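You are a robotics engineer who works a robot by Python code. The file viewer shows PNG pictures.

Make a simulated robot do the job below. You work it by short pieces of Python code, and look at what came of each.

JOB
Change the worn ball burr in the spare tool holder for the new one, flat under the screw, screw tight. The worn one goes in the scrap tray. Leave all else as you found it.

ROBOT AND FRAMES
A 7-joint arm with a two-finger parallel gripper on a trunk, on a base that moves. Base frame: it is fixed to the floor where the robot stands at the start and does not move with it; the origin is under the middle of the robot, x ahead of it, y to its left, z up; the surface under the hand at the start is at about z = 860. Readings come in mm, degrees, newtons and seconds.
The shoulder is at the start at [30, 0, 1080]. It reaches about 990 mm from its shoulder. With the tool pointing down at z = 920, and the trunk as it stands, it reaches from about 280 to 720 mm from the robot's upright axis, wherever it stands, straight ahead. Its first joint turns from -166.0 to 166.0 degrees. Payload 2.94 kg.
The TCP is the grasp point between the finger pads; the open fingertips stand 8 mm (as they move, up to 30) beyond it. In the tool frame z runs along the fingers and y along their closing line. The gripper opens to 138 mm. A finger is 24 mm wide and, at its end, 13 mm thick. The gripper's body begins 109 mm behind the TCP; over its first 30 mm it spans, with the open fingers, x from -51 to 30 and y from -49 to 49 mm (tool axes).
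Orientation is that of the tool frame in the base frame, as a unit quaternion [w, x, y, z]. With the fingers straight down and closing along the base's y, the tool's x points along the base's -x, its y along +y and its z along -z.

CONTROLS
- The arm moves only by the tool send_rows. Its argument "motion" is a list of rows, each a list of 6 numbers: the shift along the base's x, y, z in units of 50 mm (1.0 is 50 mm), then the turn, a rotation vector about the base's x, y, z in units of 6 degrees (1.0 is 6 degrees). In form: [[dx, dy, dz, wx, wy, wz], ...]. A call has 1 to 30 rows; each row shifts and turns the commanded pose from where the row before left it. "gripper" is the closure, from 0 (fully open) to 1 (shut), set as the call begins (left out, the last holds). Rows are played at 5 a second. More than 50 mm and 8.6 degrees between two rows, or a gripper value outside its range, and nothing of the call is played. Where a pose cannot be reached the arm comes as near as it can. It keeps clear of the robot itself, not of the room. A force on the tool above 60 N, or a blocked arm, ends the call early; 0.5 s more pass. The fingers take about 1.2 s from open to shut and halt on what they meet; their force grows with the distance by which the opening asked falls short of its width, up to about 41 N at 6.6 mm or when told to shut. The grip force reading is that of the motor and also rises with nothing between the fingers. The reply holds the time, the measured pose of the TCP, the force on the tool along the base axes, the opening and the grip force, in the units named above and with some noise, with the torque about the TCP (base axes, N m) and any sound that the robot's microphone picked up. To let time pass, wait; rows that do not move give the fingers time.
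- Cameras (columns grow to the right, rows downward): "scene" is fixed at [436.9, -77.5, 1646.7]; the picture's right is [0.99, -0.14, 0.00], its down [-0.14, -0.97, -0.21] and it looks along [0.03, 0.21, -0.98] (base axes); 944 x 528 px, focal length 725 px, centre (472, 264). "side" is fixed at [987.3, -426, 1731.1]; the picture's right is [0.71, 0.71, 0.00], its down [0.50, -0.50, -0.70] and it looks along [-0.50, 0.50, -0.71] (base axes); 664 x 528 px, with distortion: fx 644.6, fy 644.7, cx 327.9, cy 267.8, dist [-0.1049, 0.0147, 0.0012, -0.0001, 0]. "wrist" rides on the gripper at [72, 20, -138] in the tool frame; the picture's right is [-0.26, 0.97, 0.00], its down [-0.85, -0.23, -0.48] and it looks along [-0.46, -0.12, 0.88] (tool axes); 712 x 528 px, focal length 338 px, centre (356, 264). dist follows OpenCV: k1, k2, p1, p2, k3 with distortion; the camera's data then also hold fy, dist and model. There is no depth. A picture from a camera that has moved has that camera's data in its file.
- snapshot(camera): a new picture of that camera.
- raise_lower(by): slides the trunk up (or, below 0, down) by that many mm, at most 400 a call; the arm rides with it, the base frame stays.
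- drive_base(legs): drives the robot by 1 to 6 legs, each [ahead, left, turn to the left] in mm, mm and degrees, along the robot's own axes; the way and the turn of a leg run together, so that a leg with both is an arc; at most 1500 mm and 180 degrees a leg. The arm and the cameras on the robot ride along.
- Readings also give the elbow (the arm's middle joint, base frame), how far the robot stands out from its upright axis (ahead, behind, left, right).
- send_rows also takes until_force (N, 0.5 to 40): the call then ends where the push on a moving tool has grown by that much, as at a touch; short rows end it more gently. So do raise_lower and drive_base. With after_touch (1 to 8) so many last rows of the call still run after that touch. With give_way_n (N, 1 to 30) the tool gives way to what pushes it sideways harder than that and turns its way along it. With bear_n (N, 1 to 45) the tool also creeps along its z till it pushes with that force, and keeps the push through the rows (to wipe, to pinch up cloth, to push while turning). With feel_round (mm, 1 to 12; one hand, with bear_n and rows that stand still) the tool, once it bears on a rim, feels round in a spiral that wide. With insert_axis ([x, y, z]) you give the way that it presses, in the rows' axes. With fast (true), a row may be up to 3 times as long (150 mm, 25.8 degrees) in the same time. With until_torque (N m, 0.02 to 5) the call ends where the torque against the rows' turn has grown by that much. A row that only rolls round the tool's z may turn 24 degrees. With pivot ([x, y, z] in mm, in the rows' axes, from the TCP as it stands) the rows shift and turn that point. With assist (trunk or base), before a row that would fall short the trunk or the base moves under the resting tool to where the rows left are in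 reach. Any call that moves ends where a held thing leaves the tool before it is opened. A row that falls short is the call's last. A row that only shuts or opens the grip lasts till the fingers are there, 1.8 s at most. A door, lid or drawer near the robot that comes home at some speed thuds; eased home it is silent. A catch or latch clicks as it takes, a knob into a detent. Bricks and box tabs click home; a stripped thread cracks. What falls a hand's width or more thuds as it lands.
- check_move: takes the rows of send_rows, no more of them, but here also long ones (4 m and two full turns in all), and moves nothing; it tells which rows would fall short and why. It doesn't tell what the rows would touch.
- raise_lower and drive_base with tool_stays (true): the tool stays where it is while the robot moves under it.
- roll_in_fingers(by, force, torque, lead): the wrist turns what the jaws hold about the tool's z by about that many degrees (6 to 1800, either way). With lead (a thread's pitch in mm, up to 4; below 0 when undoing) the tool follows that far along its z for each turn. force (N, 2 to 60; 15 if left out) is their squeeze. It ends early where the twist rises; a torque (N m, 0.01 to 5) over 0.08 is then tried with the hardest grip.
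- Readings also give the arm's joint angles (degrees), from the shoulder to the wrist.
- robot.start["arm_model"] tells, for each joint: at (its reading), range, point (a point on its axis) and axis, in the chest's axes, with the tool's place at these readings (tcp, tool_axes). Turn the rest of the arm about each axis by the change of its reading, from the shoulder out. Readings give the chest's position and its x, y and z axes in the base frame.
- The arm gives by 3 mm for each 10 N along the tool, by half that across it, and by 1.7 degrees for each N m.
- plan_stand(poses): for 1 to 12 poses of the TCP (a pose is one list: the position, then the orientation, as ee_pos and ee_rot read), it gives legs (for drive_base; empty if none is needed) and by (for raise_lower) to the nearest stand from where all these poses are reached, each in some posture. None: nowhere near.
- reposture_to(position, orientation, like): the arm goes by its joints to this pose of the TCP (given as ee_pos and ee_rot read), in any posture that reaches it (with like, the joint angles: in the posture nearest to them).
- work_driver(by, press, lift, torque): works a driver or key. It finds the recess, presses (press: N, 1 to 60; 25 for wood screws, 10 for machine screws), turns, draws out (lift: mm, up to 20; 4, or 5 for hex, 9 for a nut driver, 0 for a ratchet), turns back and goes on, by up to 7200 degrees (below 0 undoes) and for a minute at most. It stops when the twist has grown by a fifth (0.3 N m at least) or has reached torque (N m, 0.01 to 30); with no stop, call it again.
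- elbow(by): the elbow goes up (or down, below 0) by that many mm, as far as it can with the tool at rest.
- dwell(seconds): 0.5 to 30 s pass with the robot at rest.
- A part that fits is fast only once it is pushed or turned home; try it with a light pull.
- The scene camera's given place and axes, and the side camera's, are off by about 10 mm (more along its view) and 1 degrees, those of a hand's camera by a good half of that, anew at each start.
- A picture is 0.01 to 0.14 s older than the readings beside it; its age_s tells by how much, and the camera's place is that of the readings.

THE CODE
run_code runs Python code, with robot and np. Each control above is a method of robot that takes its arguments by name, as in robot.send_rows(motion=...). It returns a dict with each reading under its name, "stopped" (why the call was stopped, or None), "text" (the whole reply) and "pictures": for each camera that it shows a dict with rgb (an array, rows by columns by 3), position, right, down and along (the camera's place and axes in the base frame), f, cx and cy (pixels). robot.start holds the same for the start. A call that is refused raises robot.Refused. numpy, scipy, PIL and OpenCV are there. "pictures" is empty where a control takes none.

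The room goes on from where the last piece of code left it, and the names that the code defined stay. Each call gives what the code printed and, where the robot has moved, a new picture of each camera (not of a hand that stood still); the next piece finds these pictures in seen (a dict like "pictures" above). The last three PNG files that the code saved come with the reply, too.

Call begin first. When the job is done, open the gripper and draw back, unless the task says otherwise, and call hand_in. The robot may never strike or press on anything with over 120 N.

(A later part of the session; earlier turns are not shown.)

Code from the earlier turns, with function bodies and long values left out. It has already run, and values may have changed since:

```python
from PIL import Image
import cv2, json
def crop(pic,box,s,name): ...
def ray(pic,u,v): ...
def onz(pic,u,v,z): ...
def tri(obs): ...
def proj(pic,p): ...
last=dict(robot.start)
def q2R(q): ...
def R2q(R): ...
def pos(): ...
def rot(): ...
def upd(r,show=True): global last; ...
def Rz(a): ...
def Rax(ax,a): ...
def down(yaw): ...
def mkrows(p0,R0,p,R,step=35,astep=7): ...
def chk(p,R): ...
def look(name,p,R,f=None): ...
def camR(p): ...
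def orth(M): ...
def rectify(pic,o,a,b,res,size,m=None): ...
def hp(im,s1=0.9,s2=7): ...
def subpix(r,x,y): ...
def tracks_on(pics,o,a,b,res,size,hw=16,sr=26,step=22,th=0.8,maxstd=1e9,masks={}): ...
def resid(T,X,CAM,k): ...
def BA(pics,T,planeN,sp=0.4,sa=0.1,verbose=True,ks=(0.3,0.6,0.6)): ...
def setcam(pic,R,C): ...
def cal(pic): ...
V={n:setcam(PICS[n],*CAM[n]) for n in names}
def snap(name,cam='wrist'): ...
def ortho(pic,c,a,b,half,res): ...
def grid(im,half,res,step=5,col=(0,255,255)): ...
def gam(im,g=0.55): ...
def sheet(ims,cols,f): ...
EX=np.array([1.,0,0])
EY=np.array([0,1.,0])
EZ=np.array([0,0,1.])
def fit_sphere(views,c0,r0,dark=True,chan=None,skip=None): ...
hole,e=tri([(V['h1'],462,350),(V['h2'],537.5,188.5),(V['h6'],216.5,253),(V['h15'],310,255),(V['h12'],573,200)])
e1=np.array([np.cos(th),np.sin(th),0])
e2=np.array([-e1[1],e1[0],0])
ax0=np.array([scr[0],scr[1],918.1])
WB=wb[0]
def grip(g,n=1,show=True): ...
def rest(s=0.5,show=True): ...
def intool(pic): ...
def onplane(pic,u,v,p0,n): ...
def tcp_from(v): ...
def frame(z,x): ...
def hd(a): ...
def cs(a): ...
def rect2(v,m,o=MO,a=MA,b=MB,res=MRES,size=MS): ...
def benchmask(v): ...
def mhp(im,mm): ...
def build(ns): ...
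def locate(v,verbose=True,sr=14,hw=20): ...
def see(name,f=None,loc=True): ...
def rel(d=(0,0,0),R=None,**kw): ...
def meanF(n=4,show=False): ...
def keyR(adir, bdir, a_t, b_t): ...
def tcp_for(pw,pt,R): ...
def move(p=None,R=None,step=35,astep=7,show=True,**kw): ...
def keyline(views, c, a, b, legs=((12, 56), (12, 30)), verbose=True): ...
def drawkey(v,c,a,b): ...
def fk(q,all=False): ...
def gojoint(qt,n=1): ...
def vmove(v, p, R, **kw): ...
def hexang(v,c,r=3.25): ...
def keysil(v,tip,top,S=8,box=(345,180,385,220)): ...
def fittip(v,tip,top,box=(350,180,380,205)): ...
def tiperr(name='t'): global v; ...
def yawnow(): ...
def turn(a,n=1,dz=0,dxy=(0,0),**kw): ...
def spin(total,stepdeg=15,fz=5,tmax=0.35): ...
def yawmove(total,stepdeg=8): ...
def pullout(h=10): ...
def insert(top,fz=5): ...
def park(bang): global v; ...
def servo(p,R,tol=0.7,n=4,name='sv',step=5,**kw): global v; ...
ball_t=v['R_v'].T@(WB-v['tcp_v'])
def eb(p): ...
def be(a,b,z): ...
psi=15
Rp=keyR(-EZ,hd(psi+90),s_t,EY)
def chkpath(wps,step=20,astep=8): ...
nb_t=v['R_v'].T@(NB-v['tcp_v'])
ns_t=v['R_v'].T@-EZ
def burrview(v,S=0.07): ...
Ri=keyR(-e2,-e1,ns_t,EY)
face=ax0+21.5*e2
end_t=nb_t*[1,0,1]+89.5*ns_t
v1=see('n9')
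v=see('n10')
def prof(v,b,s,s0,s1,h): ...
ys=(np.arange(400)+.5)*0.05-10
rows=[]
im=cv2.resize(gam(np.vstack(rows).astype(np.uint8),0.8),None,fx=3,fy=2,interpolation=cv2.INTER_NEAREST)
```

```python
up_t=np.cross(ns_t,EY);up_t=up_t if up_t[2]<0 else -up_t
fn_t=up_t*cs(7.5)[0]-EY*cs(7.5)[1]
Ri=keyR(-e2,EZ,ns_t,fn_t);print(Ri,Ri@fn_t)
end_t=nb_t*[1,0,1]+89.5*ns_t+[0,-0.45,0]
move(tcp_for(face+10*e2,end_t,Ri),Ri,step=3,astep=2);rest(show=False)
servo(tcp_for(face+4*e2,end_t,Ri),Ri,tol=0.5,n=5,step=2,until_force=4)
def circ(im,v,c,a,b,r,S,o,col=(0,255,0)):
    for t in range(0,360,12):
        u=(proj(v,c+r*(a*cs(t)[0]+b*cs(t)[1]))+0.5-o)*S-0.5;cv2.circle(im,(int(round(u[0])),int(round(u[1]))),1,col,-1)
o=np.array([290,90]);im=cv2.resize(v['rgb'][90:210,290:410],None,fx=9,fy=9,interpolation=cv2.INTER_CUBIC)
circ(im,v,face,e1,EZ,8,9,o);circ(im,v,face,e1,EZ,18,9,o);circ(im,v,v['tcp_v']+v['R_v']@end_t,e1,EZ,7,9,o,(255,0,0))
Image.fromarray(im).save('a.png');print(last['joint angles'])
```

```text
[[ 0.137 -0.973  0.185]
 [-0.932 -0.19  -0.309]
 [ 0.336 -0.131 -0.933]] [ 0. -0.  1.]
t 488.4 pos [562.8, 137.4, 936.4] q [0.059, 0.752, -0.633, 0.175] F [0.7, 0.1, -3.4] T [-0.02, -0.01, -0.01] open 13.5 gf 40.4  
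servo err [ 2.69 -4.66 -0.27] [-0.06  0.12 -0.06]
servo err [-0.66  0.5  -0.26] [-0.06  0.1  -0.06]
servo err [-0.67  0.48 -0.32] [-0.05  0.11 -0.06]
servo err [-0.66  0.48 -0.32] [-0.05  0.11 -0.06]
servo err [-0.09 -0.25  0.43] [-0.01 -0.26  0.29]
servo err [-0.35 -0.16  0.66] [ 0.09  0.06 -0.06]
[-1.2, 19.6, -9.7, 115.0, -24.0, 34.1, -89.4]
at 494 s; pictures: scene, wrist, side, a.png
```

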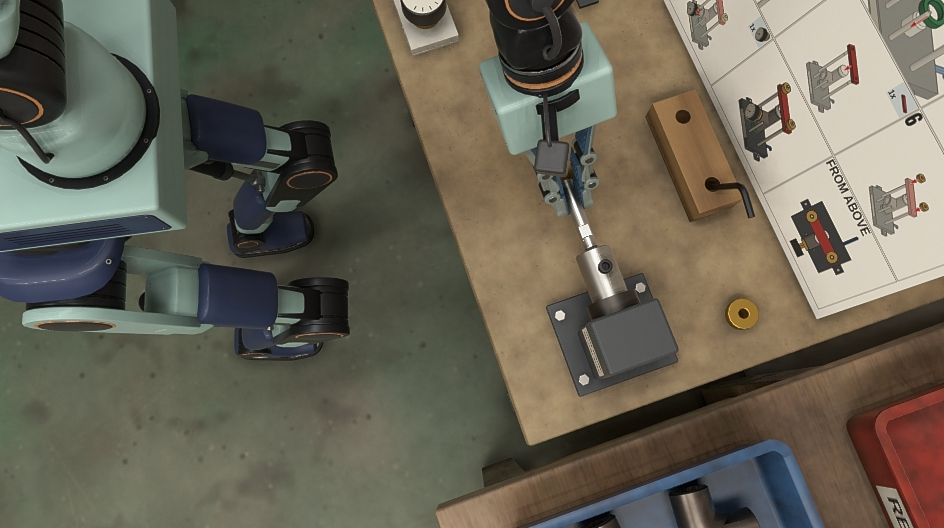

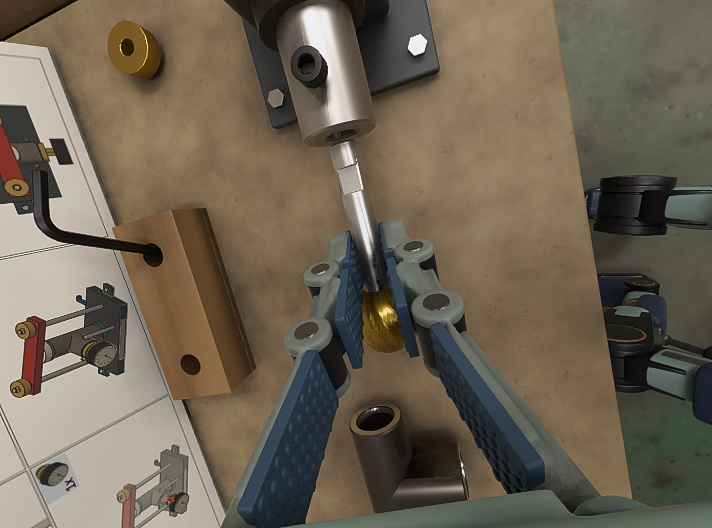

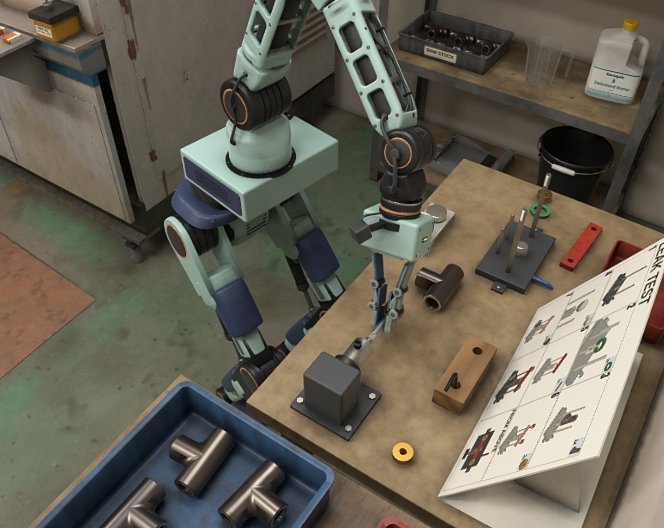

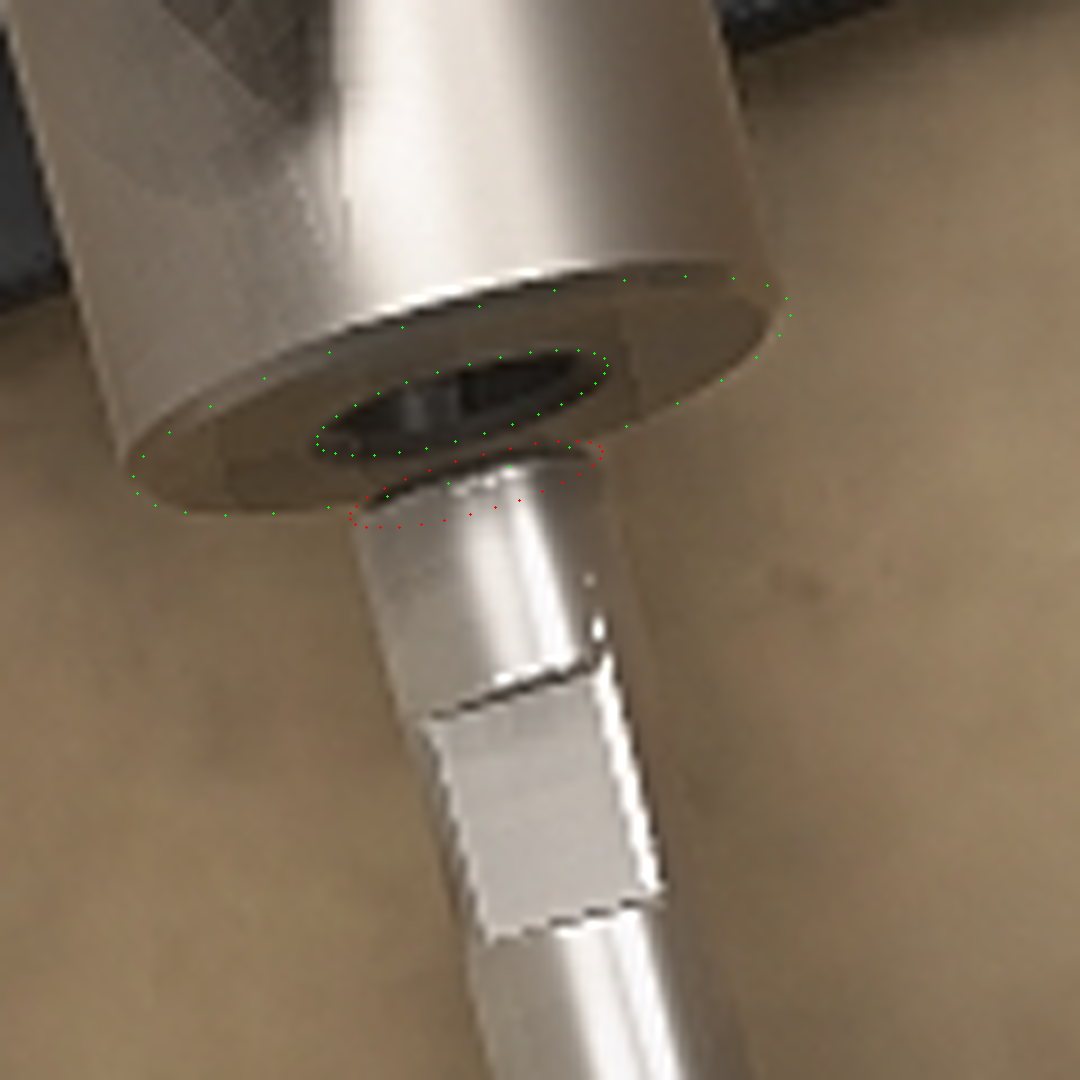

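```python
F0,T0=meanF(6);print(F0,T0)
def state():
    global v
    v=snap('t');v=V['t']=locate(v,False);d=v['tcp_v']+v['R_v']@end_t-face;s=v['R_v']@ns_t
    print('  vis in %.1f lat %.1f z %.1f'%(-d@e2,d@e1,d[2]),'dir err',np.degrees([s@e1,s[2]]).round(2));return -d@e2
def push(n,stp,flim=8):
    F=meanF(3)[0]-F0
    for i in range(n):
        lat=np.clip(0.15*(F@e1),-0.5,0.5)*e1+np.clip(0.2*F[2],-0.5,0.5)*EZ
        rel(-stp*e2+lat,step=1.5,show=False,until_force=10)
        st=last['stopped'];F,Tq=meanF(3);F=F-F0;Tq=Tq-T0;d=pos()+rot()@end_t-face
        print('in %.1f lat %.1f z %.1f'%(-d@e2,d@e1,d[2]),'F',np.round([F@e1,F@e2,F[2]],1),'T',np.round([Tq@e1,Tq@e2,Tq[2]],2),last['opening'],st or '')
        if st or F@e2>flim: break
    return F
rel([-0.3,0,0.4],show=False)
push(8,1.3,6);state()
```

```text
[-0.4  0.3 -3.3] [-0.08  0.03  0.02]
in -2.3 lat 0.2 z -0.1 F [ 0.9 -0.4  1.1] T [ 0.02 -0.05 -0.02] 13.5 
in -1.6 lat 0.5 z 2.4 F [-0.2 -0.3 -0.1] T [ 0.04 -0.06  0.03] 13.5 
in -0.2 lat -0.8 z 1.1 F [ 0.4 -1.1  0.6] T [ 0.04 -0.04 -0.02] 13.5 
in 0.9 lat -0.0 z 1.8 F [ 0.1 -1.   0.4] T [ 0.03 -0.09  0.  ] 13.5 
in 1.6 lat 0.5 z 1.8 F [ 1.5  1.1 -0.3] T [ 0.14 -0.06  0.02] 13.5 
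in 4.1 lat 0.1 z 2.6 F [ 1.1 -0.3  0.5] T [ 0.05 -0.07 -0.02] 13.5 
in 4.5 lat -0.2 z 1.3 F [ 0.2 -1.2  0.9] T [ 0.04 -0.03 -0.03] 13.5 
in 4.7 lat -0.2 z 1.3 F [ 0.2 -0.5  1.2] T [ 0.06 -0.03 -0.06] 13.5 
  vis in 5.4 lat 0.2 z 1.5 dir err [-0.04  0.07]
at 507 s; pictures: scene, wrist, side
```

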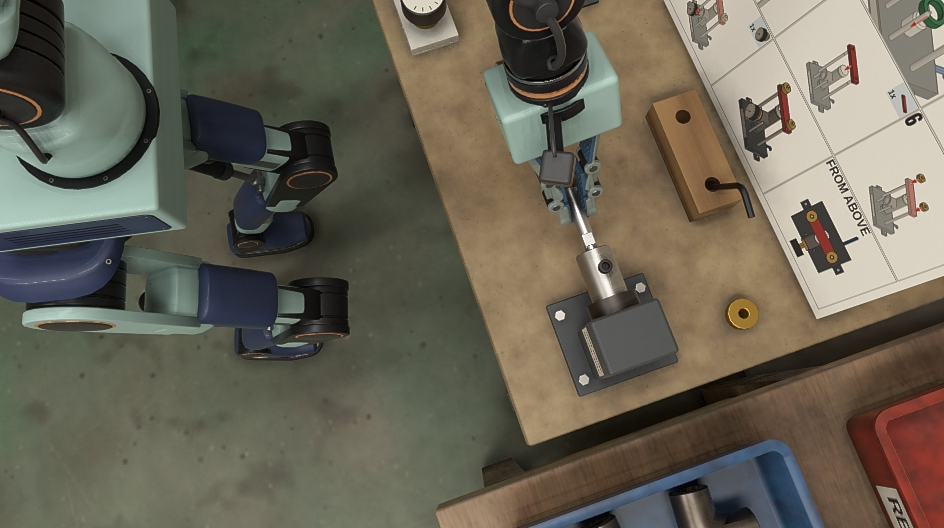

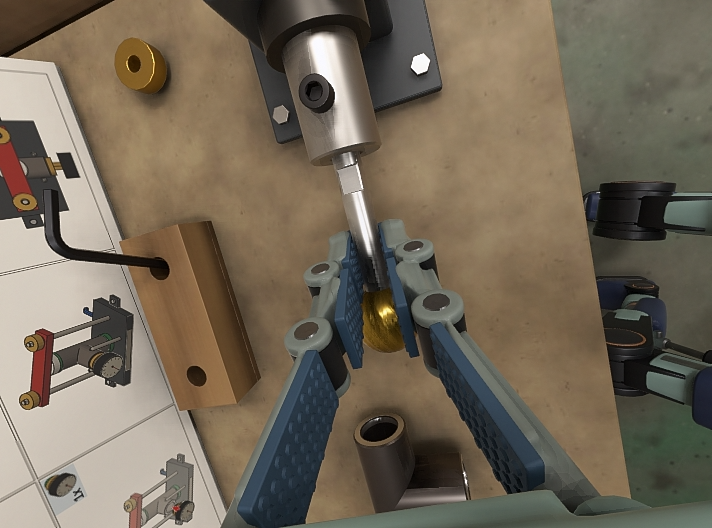

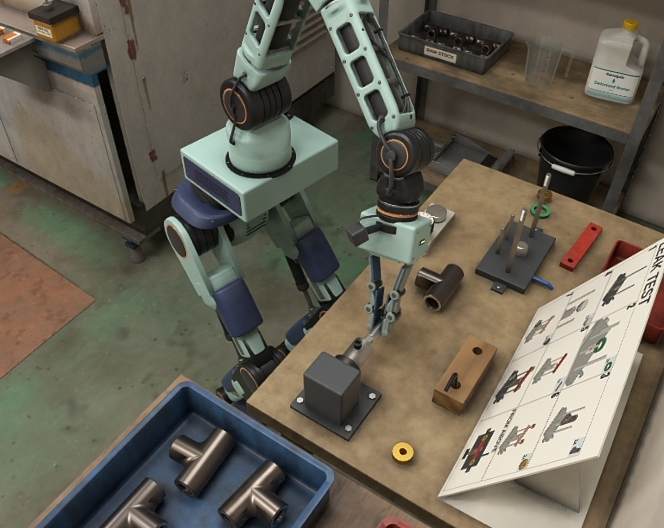

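```python
F0=np.array([0,0,-2.6]);T0=np.array([-0.03,-0.01,0])
push(11,2.5,7);d=state()
crop(v,(260,40,480,360),3.5,'a.png')
```

```text
in 8.1 lat 0.9 z 1.8 F [-0.1  0.1 -1.4] T [0.03 0.   0.  ] 13.5 
in 9.8 lat 1.0 z 1.3 F [ 0.8 -0.3  1.3] T [-0.14  0.01 -0.01] 13.5 
in 13.2 lat 1.7 z 2.5 F [ 0.2 -0.5 -0.4] T [ 0.03  0.04 -0.02] 13.5 
in 14.9 lat 0.2 z -0.1 F [ 0.1 -1.5  0.1] T [ 0.05 -0.02  0.04] 13.5 
in 17.4 lat 0.9 z 0.8 F [-0.7  0.8  0.3] T [-0.02 -0.02 -0.01] 13.5 
in 19.9 lat 0.3 z 0.9 F [ 0.4  0.3 -0.1] T [-0.01  0.   -0.01] 13.5 
in 22.7 lat -0.4 z 1.2 F [0.6 0.6 0.3] T [ 0.03 -0.01 -0.05] 13.5 
in 24.7 lat -0.5 z 1.7 F [0.2 0.8 0.1] T [0.   0.01 0.02] 13.5 
in 27.4 lat 0.5 z 1.5 F [ 0.2 -0.   1.2] T [-0.05 -0.02  0.02] 13.5 
in 31.1 lat 0.9 z 2.3 F [ 0.1  0.9 -0.3] T [ 0.04  0.01 -0.02] 13.5 
in 31.9 lat 1.1 z 1.6 F [ 0.8  0.5 -0.5] T [-0.   -0.01 -0.01] 13.5 
  vis in 31.5 lat 0.1 z 1.5 dir err [-0.   0.1]
at 525 s; pictures: scene, wrist, side, a.png
```

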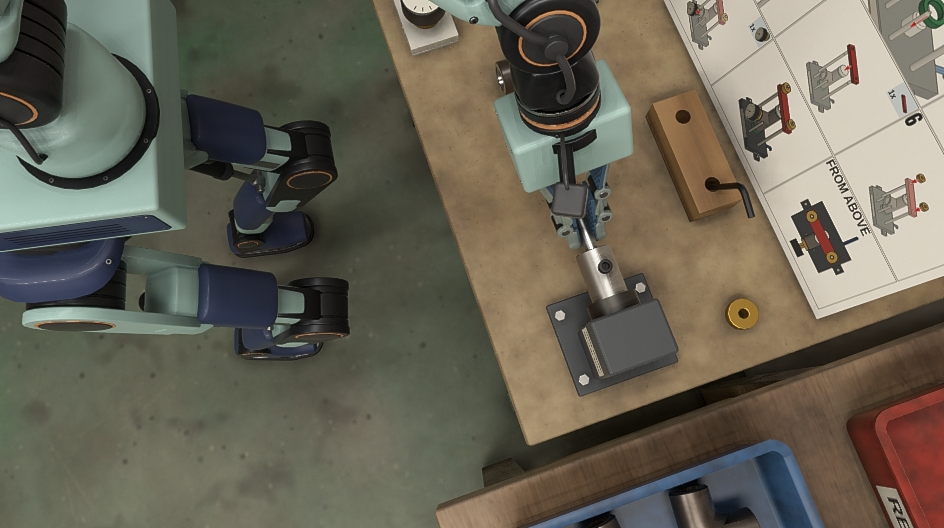

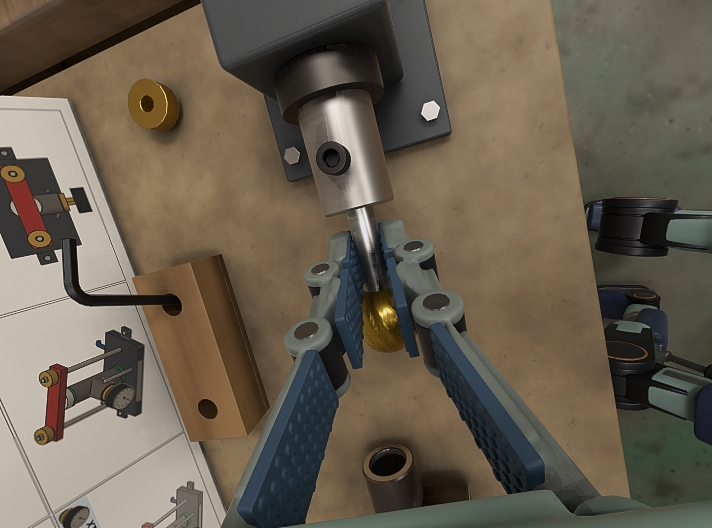

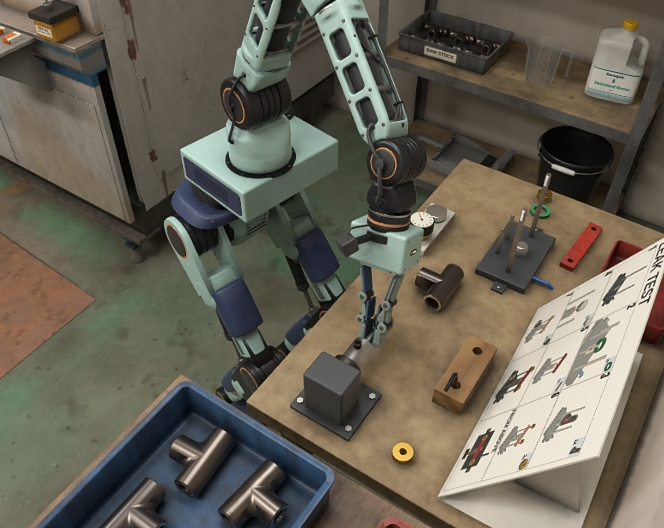

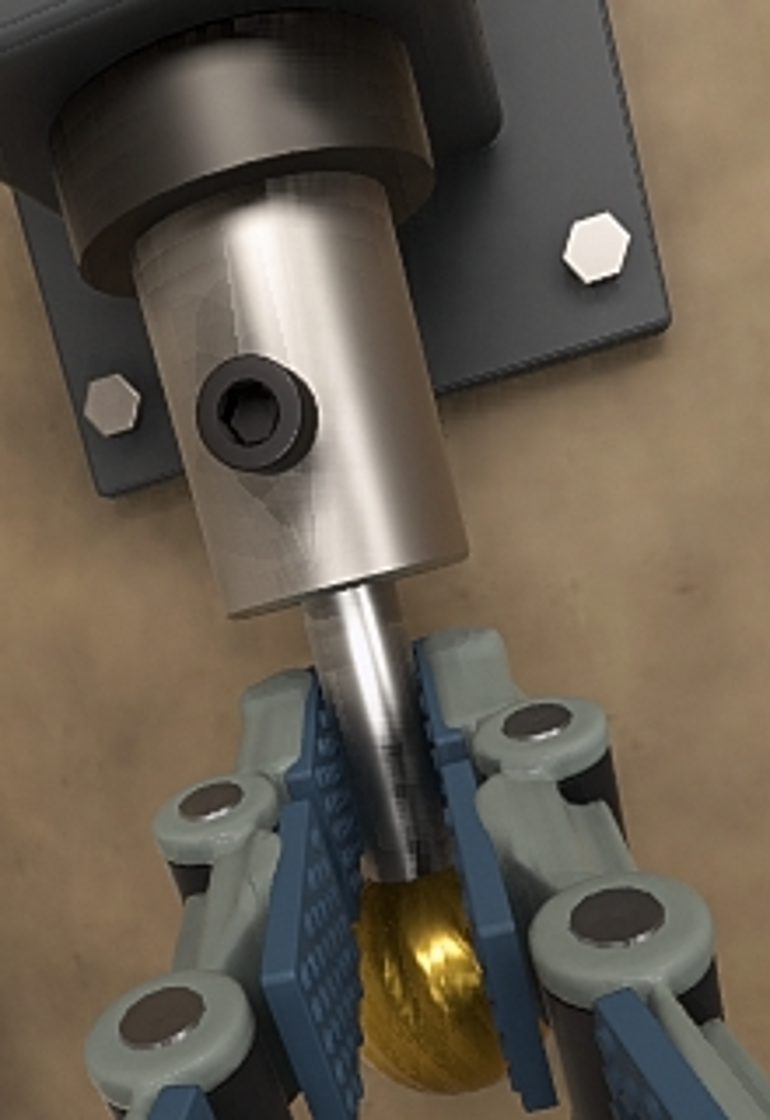

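```python
push(4,1.3,5);d=state()
if d<38.2: push(2,1.2,5);d=state()
push(3,1.0,5);d=state()
crop(v,(300,130,460,330),6,'a.png')
```

```text
in 34.5 lat 0.7 z 0.0 F [-0.6 -0.6 -0.7] T [0.01 0.01 0.  ] 13.5 
in 35.1 lat 1.1 z 0.0 F [-0.2  0.2 -1. ] T [ 0.06 -0.02  0.01] 13.5 
in 34.0 lat 0.3 z 0.6 F [ 0.8 -0.6  0.1] T [-0.02 -0.01  0.04] 13.5 
in 36.6 lat 0.4 z 1.3 F [0.6 1.  2. ] T [-0.07 -0.03  0.05] 13.5 
  vis in 37.0 lat -0.2 z 1.1 dir err [0.08 0.23]
in 39.1 lat 0.3 z 0.9 F [-0.8  0.1 -0.7] T [ 0.    0.01 -0.02] 13.5 
in 39.6 lat 0.4 z 1.0 F [-0.3 -0.3 -0.3] T [ 0.06  0.05 -0.03] 13.5 
  vis in 39.1 lat 0.2 z 1.3 dir err [0.   0.08]
in 39.6 lat 0.2 z 1.2 F [ 0.2  5.3 -0.5] T [ 0.07 -0.02  0.03] 13.5 
  vis in 39.2 lat 0.2 z 1.3 dir err [ 0.07 -0.07]
at 536 s; pictures: scene, wrist, side, a.png
```

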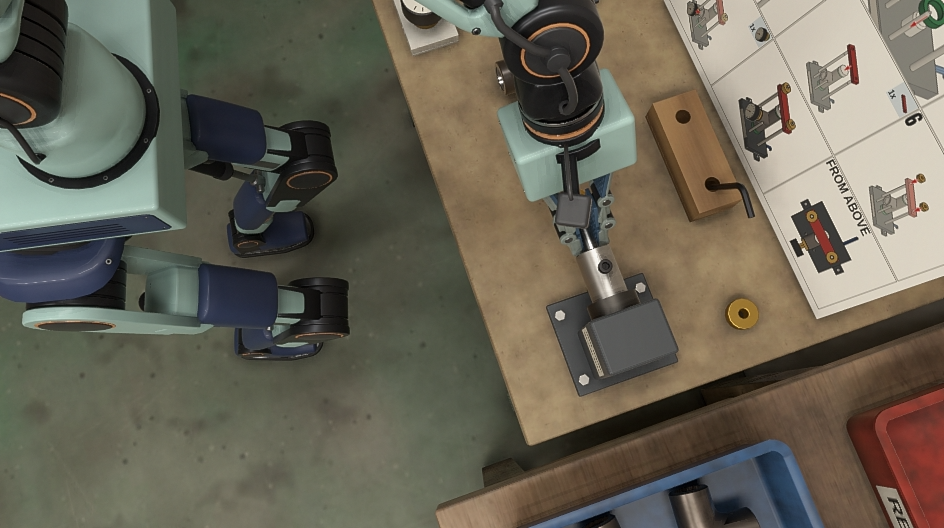

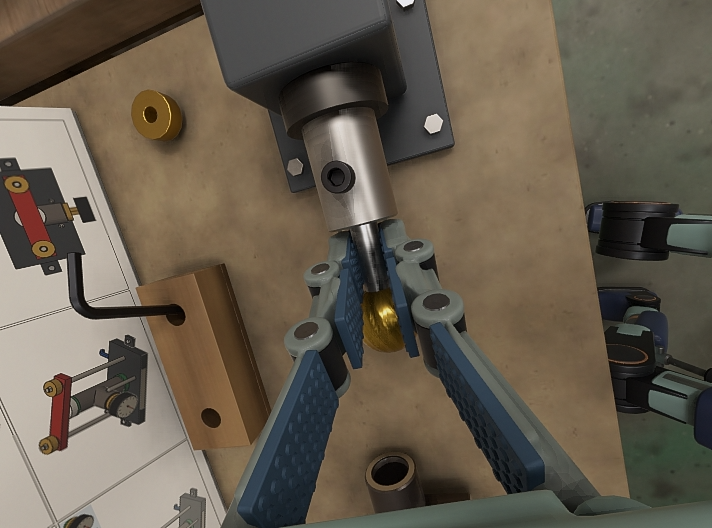

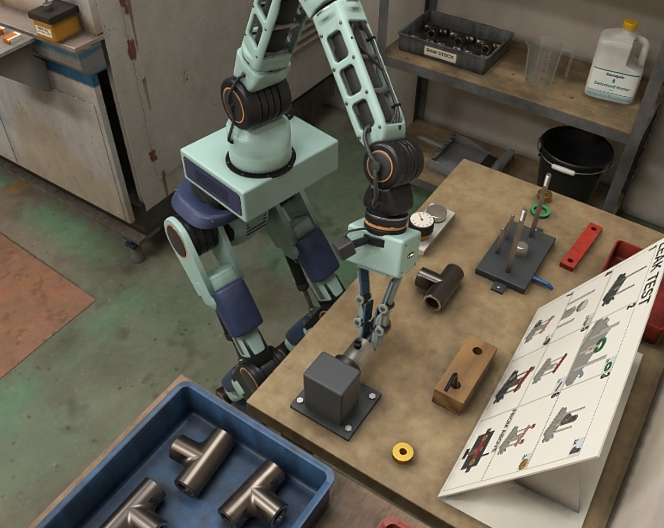

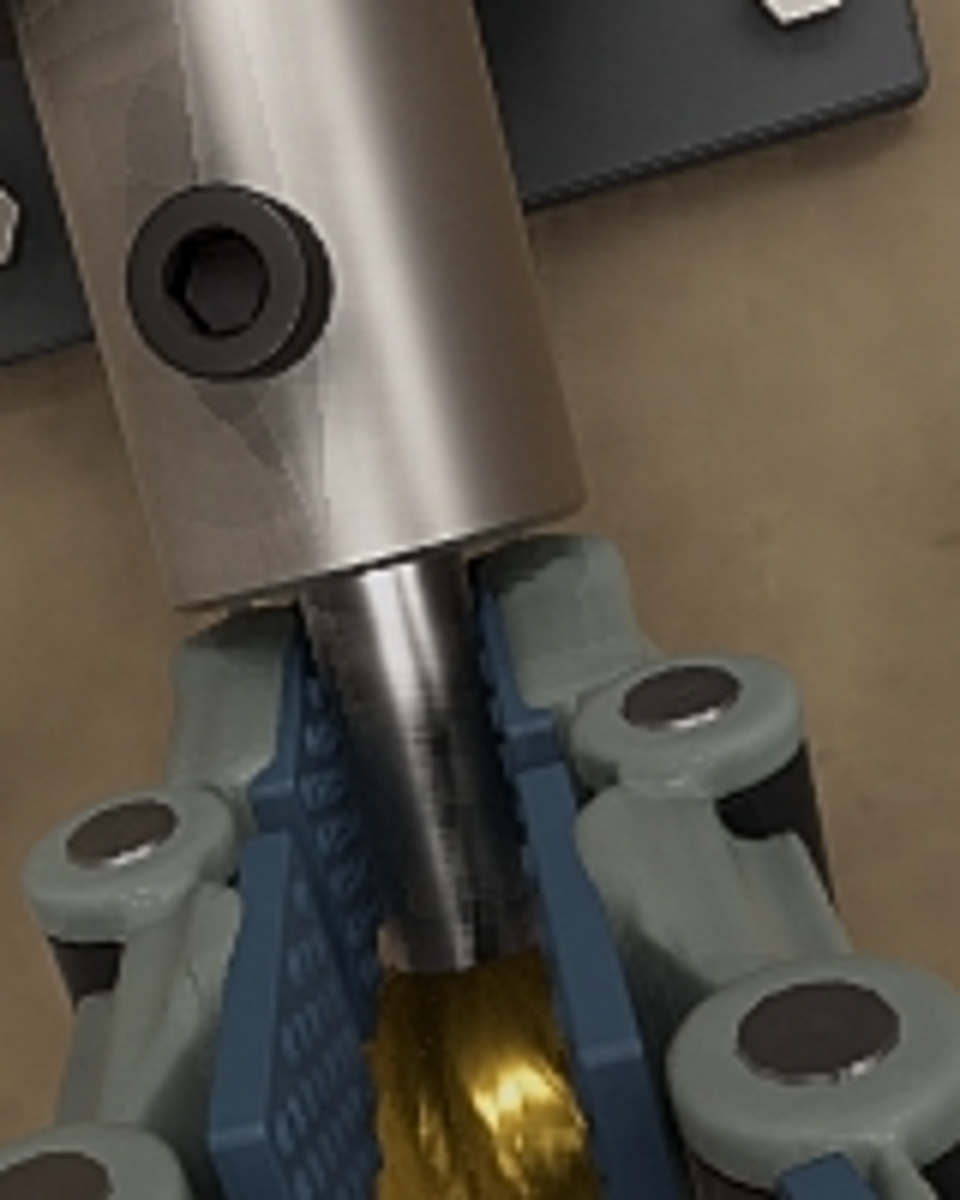

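```python
rel(0.5*e2,show=False);print(meanF())
grip(0.87,3);grip(0.76,3);print(meanF())
rel(-45*rot()[:,2],step=5,until_force=4)
v=see('n11')
move([590,100,1030],down(60),gripper=0.0);rest(show=False);see('n12')
move([600,110,1030],down(-30));rest(show=False);see('n13')
gold=lambda g:300*g[...,2]/(g.sum(2)+1)
nb3=fit_sphere([V['n11'],V['n12'],V['n13']],WB,17.2,chan=gold);print(nb3,'worn was',WB,eb(nb3[0])-eb(WB))
crop(V['n13'],(0,0,712,528),2,'a.png')
```

```text
(array([-0.2,  2.5, -3.2]), array([0.04, 0.04, 0.  ]))
t 538.0 pos [574.6, 88.4, 936.1] q [0.06, 0.751, -0.634, 0.174] F [0.1, -0.2, 0.0] T [0.0, 0.01, 0.02] open 17.6 gf 0.0  
t 539.0 pos [574.5, 88.4, 936.0] q [0.06, 0.751, -0.634, 0.174] F [0.3, -0.1, -0.3] T [0.02, -0.01, -0.01] open 32.5 gf 0.1  
(array([-0.1, -0.3, -0.3]), array([0.03, 0.  , 0.03]))
t 542.4 pos [566.7, 102.6, 978.1] q [0.06, 0.751, -0.634, 0.174] F [-0.3, -0.1, -0.1] T [0.02, 0.0, 0.02] open 32.5 gf 0.0  
locate n 136 shift [-0.047  0.265 -0.055  0.07  -0.061 -0.084] err 0.05 tcp [566.164 101.952 977.797] ee-tcp [0.536 0.648 0.303]
t 544.5 pos [589.2, 97.8, 1030.0] q [-0.001, -0.502, 0.865, -0.001] F [-0.8, -0.6, 0.8] T [0.05, -0.01, -0.04] open 137.8 gf 0.0  
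locate n 278 shift [-0.112 -0.299  1.402  0.008 -0.107  0.063] err 0.03 tcp [ 587.973   98.442 1030.43 ] ee-tcp [ 1.127 -0.742 -0.63 ]
t 547.9 pos [601.1, 110.4, 1029.9] q [-0.002, 0.261, 0.965, 0.001] F [0.5, 0.0, -0.3] T [-0.02, 0.02, -0.01] open 137.8 gf 0.1  
locate n 233 shift [ 0.236  0.613  0.834  0.064 -0.031 -0.077] err 0.04 tcp [ 601.176  109.875 1029.651] ee-tcp [-0.176  0.525  0.349]
(array([570.792, 116.728, 918.044]), np.float64(17.37029150701622), np.float64(0.2297749369782185), 106) worn was [570.44  116.794 918.128] [ 0.3 -0.1 -0.1]
at 548 s; pictures: scene, wrist, side, a.png
```

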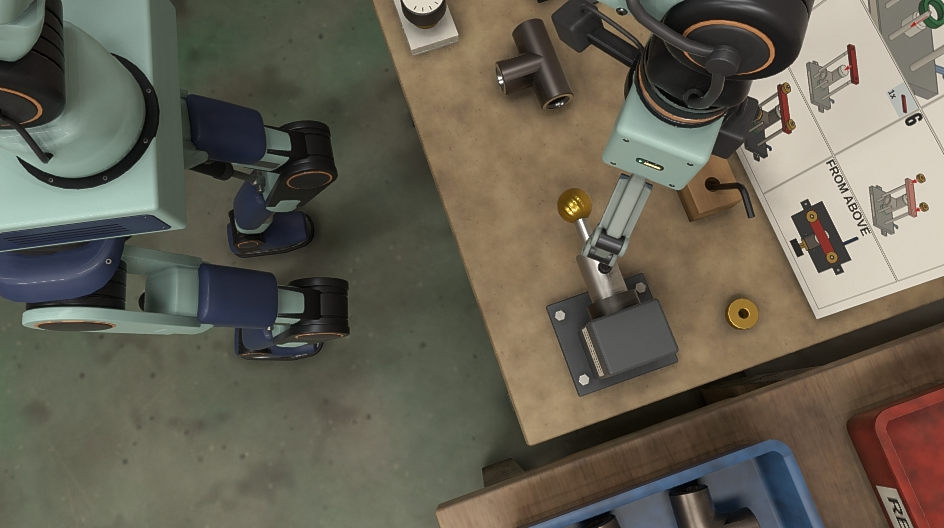

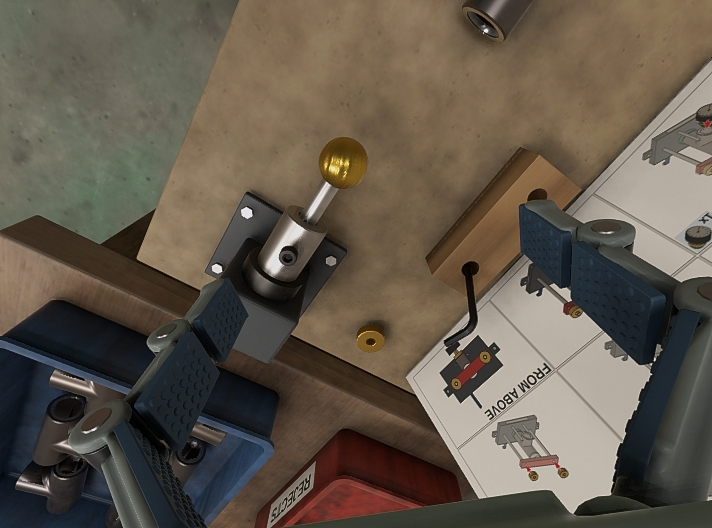

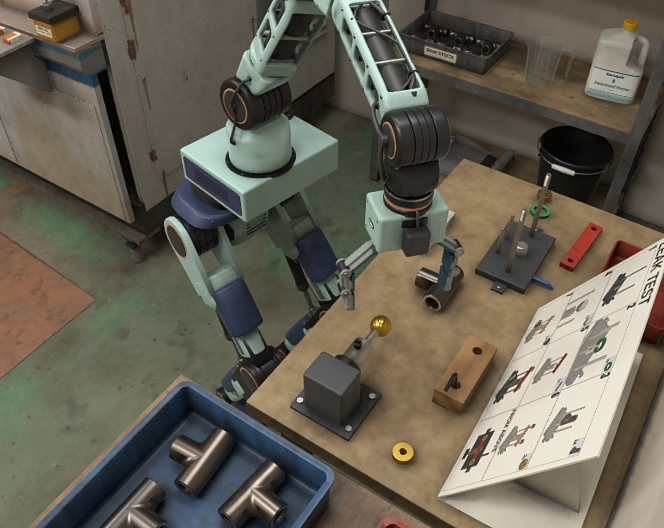

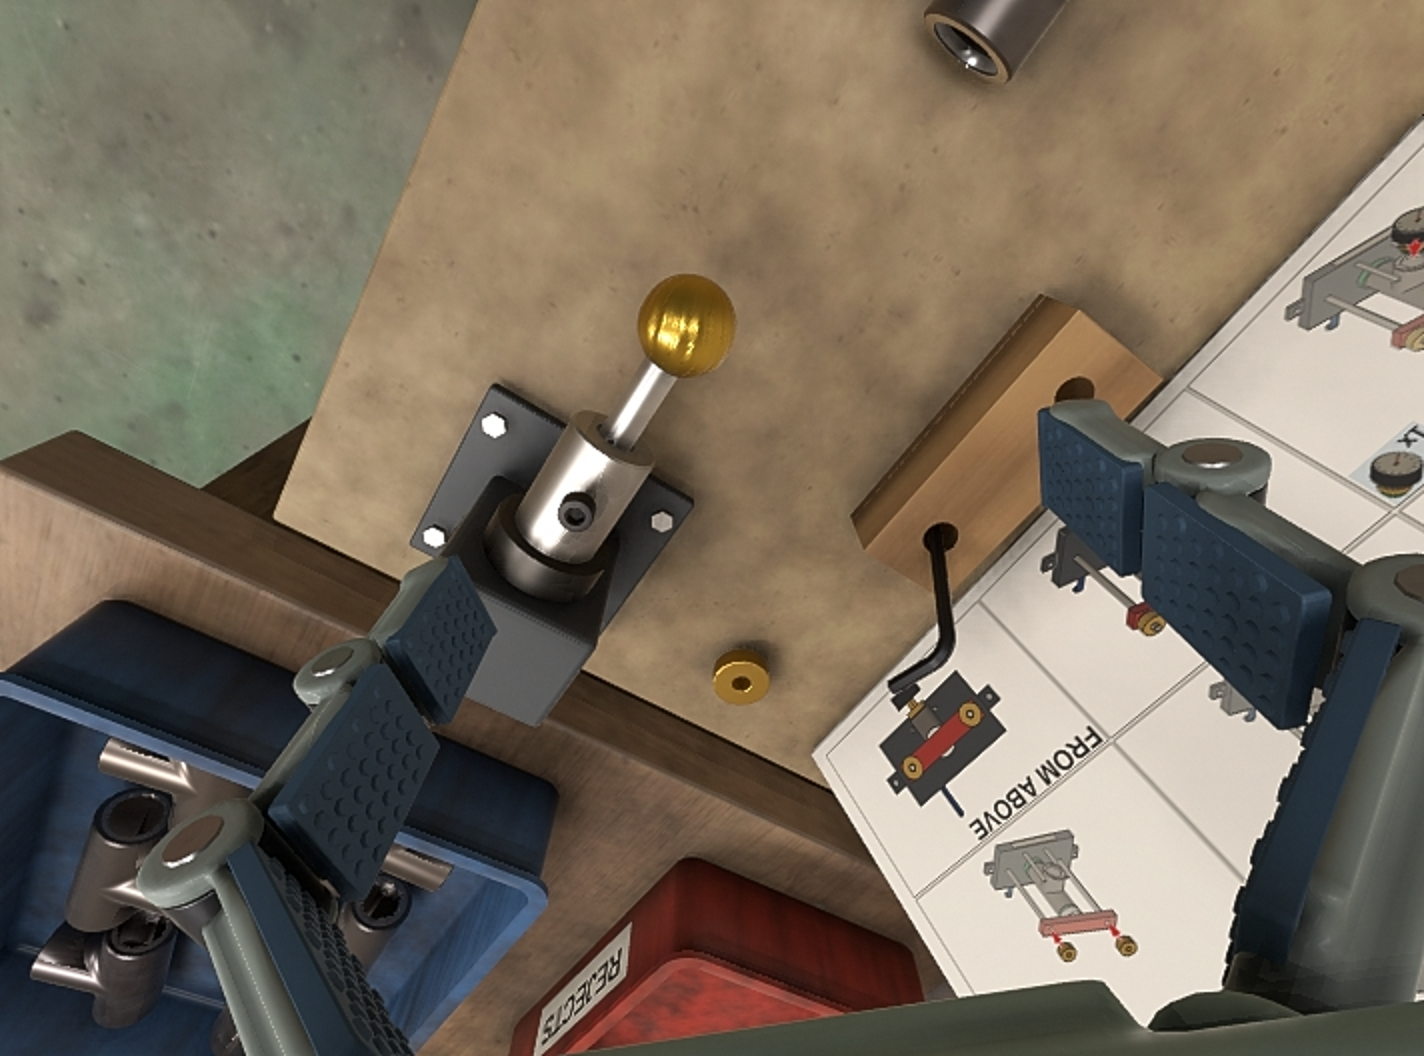

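```python
move([560,200,1090],down(-30))
r=upd(robot.drive_base(legs=[[45,-125,0]]));print(r['robot x, y, heading'])
upd(robot.elbow(by=60));print(last['joint angles'],last['elbow'])
move([690,100,1040],down(-20));rest(show=False);see('k24')
a0=-EZ*cs(19.7)[0]-hd(-79)*cs(19.7)[1];c0_=hole+[0,0,-29]-6*hd(-79)-91.5*a0
kv=['k24','n13','n10','b2']
kc2,ka2,kb2=keyline([V[n] for n in kv+['n12','n4','n5']],c0_,a0,hd(-79))
print('lean',np.degrees(np.arccos(-ka2[2])),np.degrees(np.arctan2(-ka2[1],-ka2[0])),np.degrees(np.arctan2(kb2[1],kb2[0])))
sheet([drawkey(V[n],kc2,ka2,kb2) for n in kv],2,'a.png')
Rg=frame(ka2,-kb2);pg=tcp_for(kc2,np.array([6.8,0,6.]),Rg)
chkpath([(pg-65*ka2,Rg),(pg,Rg)])
```

```text
t 549.7 pos [558.6, 198.9, 1091.1] q [0.002, 0.259, 0.966, -0.001] F [0.0, -0.3, 0.4] T [0.05, 0.04, -0.01] open 137.8 gf 0.0  
t 551.5 pos [601.6, 73.6, 1090.9] q [0.0, 0.258, 0.966, 0.001] F [0.5, 0.5, 0.4] T [0.0, 0.0, 0.0] open 137.8 gf 0.0  
[101.0, 148.6, -0.1]
t 552.0 pos [601.6, 73.1, 1091.0] q [0.0, 0.258, 0.966, 0.001] F [0.2, 0.8, 0.3] T [0.02, 0.04, 0.01] open 137.8 gf 0.1  
[-11.9, 16.1, -25.5, 89.9, 7.2, 75.6, 15.0] [265.6, 160.3, 1414.5]
t 553.4 pos [690.8, 99.7, 1038.7] q [0.001, 0.176, 0.984, 0.0] F [0.2, 0.0, -0.2] T [0.0, 0.03, 0.02] open 137.8 gf 0.2  
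locate n 128 shift [-0.553 -0.782  0.686  0.084  0.053  0.05 ] err 0.05 tcp [ 692.33    99.206 1039.084] ee-tcp [-1.53   0.594 -0.284]
fit n 208 54 med 0.09 corner [726.748 104.31  953.868] a [-0.058  0.289 -0.956] b [ 0.185 -0.938 -0.294] tip [721.426 130.721 866.424]
lean 17.124100370364552 -78.60781010500634 -78.86372503729774
12 every row is in reach
at 554 s; pictures: scene, wrist, side, a.png
```

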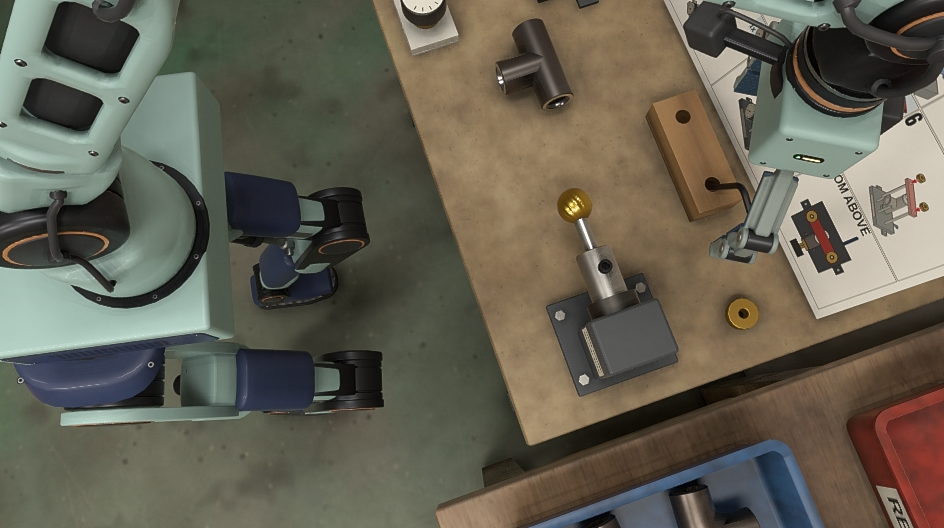

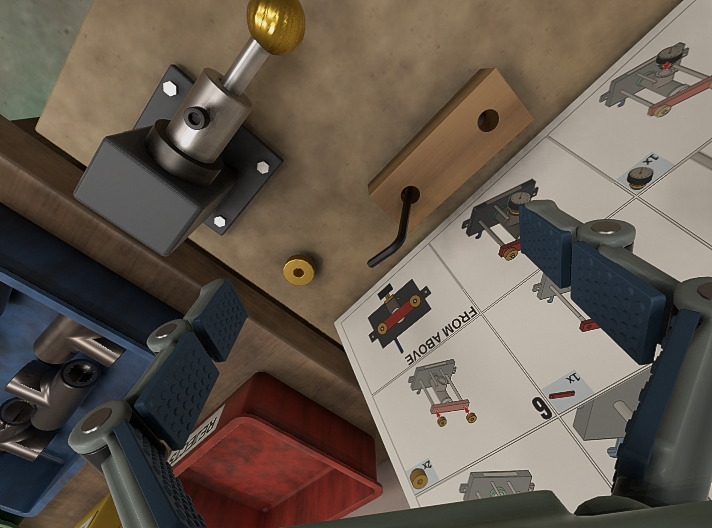

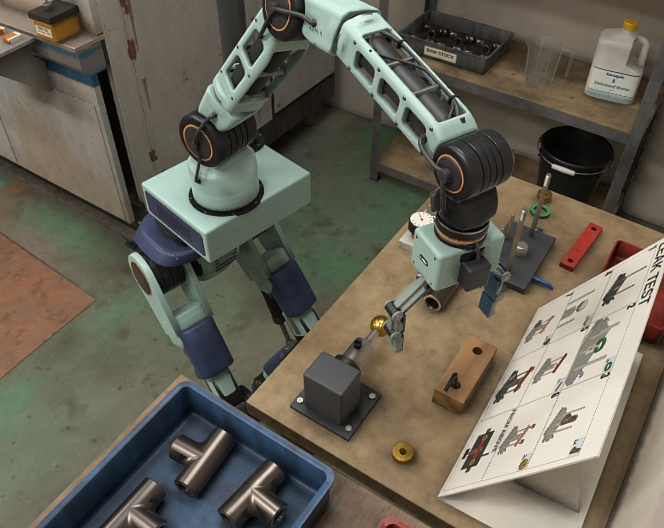

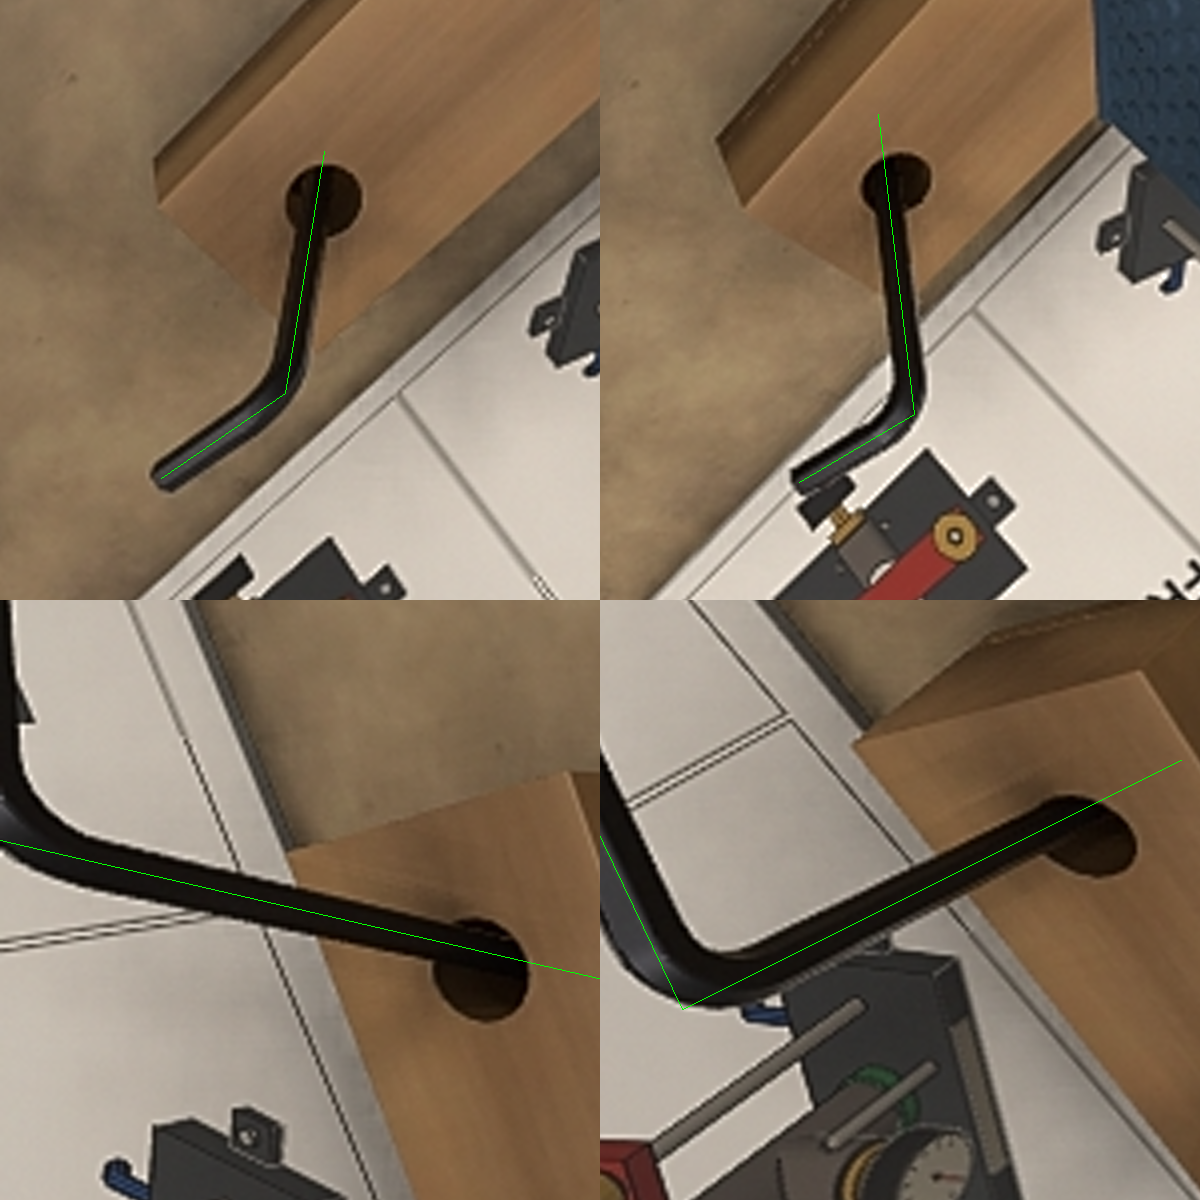

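```python
move([700,90,1040],down(-85));rest(show=False);see('k25')
kc2,ka2,kb2=keyline([V[n] for n in ['k25','k24','n13','n12','n11','n10']],kc2,ka2,kb2)
Rg=frame(ka2,-kb2);pg=tcp_for(kc2,np.array([6.8,0,6.]),Rg)
grip(0.86,2)
move(pg-65*ka2,Rg,step=15,astep=5)
move(pg-32*ka2,Rg,step=10);rest(show=False)
servo(pg-30*ka2,Rg,tol=1.2,n=2)
servo(pg,Rg,tol=0.8,n=4,step=4,until_force=3)
print('corner in tool',v['R_v'].T@(kc2-v['tcp_v']),'a',(v['R_v'].T@ka2),'b',(v['R_v'].T@kb2),last['joint angles'])
crop(v,(240,130,520,380),4,'a.png')
```

```text
t 556.3 pos [698.9, 90.7, 1042.5] q [0.001, 0.674, 0.739, -0.001] F [-1.4, -0.4, -0.3] T [0.02, -0.02, 0.02] open 137.8 gf 0.1  
locate n 193 shift [-0.2   -0.093 -0.312  0.019  0.063  0.021] err 0.04 tcp [ 699.409   89.234 1041.643] ee-tcp [-0.609  1.066  0.857]
fit n 177 45 med 0.09 corner [726.735 104.477 953.676] a [-0.058  0.287 -0.956] b [ 0.189 -0.937 -0.293] tip [721.42  130.752 866.191]
t 558.4 pos [698.8, 90.3, 1042.5] q [0.002, 0.673, 0.74, -0.001] F [-0.5, 0.3, -0.5] T [0.01, 0.02, 0.0] open 19.7 gf 0.7  
t 559.7 pos [731.7, 77.2, 1019.7] q [-0.116, 0.626, 0.766, 0.095] F [-0.3, 0.2, 0.1] T [0.0, 0.0, -0.02] open 19.1 gf 0.0  
t 560.8 pos [731.0, 87.6, 988.0] q [-0.116, 0.626, 0.766, 0.095] F [0.7, -0.8, -0.4] T [0.01, 0.01, -0.02] open 19.1 gf 0.0  
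servo err [-0.94  1.21 -1.09] [-0.19 -0.03 -0.06]
servo err [ 0.1   1.05 -0.16] [-0.2  -0.03 -0.06]
servo err [ -1.64   9.65 -28.76] [-0.19 -0.04 -0.06]
servo err [-0.66 -0.47 -0.81] [ 0.03 -0.1   0.26]
servo err [-0.64 -0.53  0.43] [ 0.03 -0.15  0.25]
servo err [0.46 0.33 0.21] [ 0.04 -0.13 -0.24]
corner in tool [7.087 0.557 5.86 ] a [0.    0.004 1.   ] b [-1.    -0.003  0.   ] [-1.8, 48.1, -25.1, 64.4, 33.5, 81.4, 52.6]
at 567 s; pictures: scene, wrist, side, a.png
```

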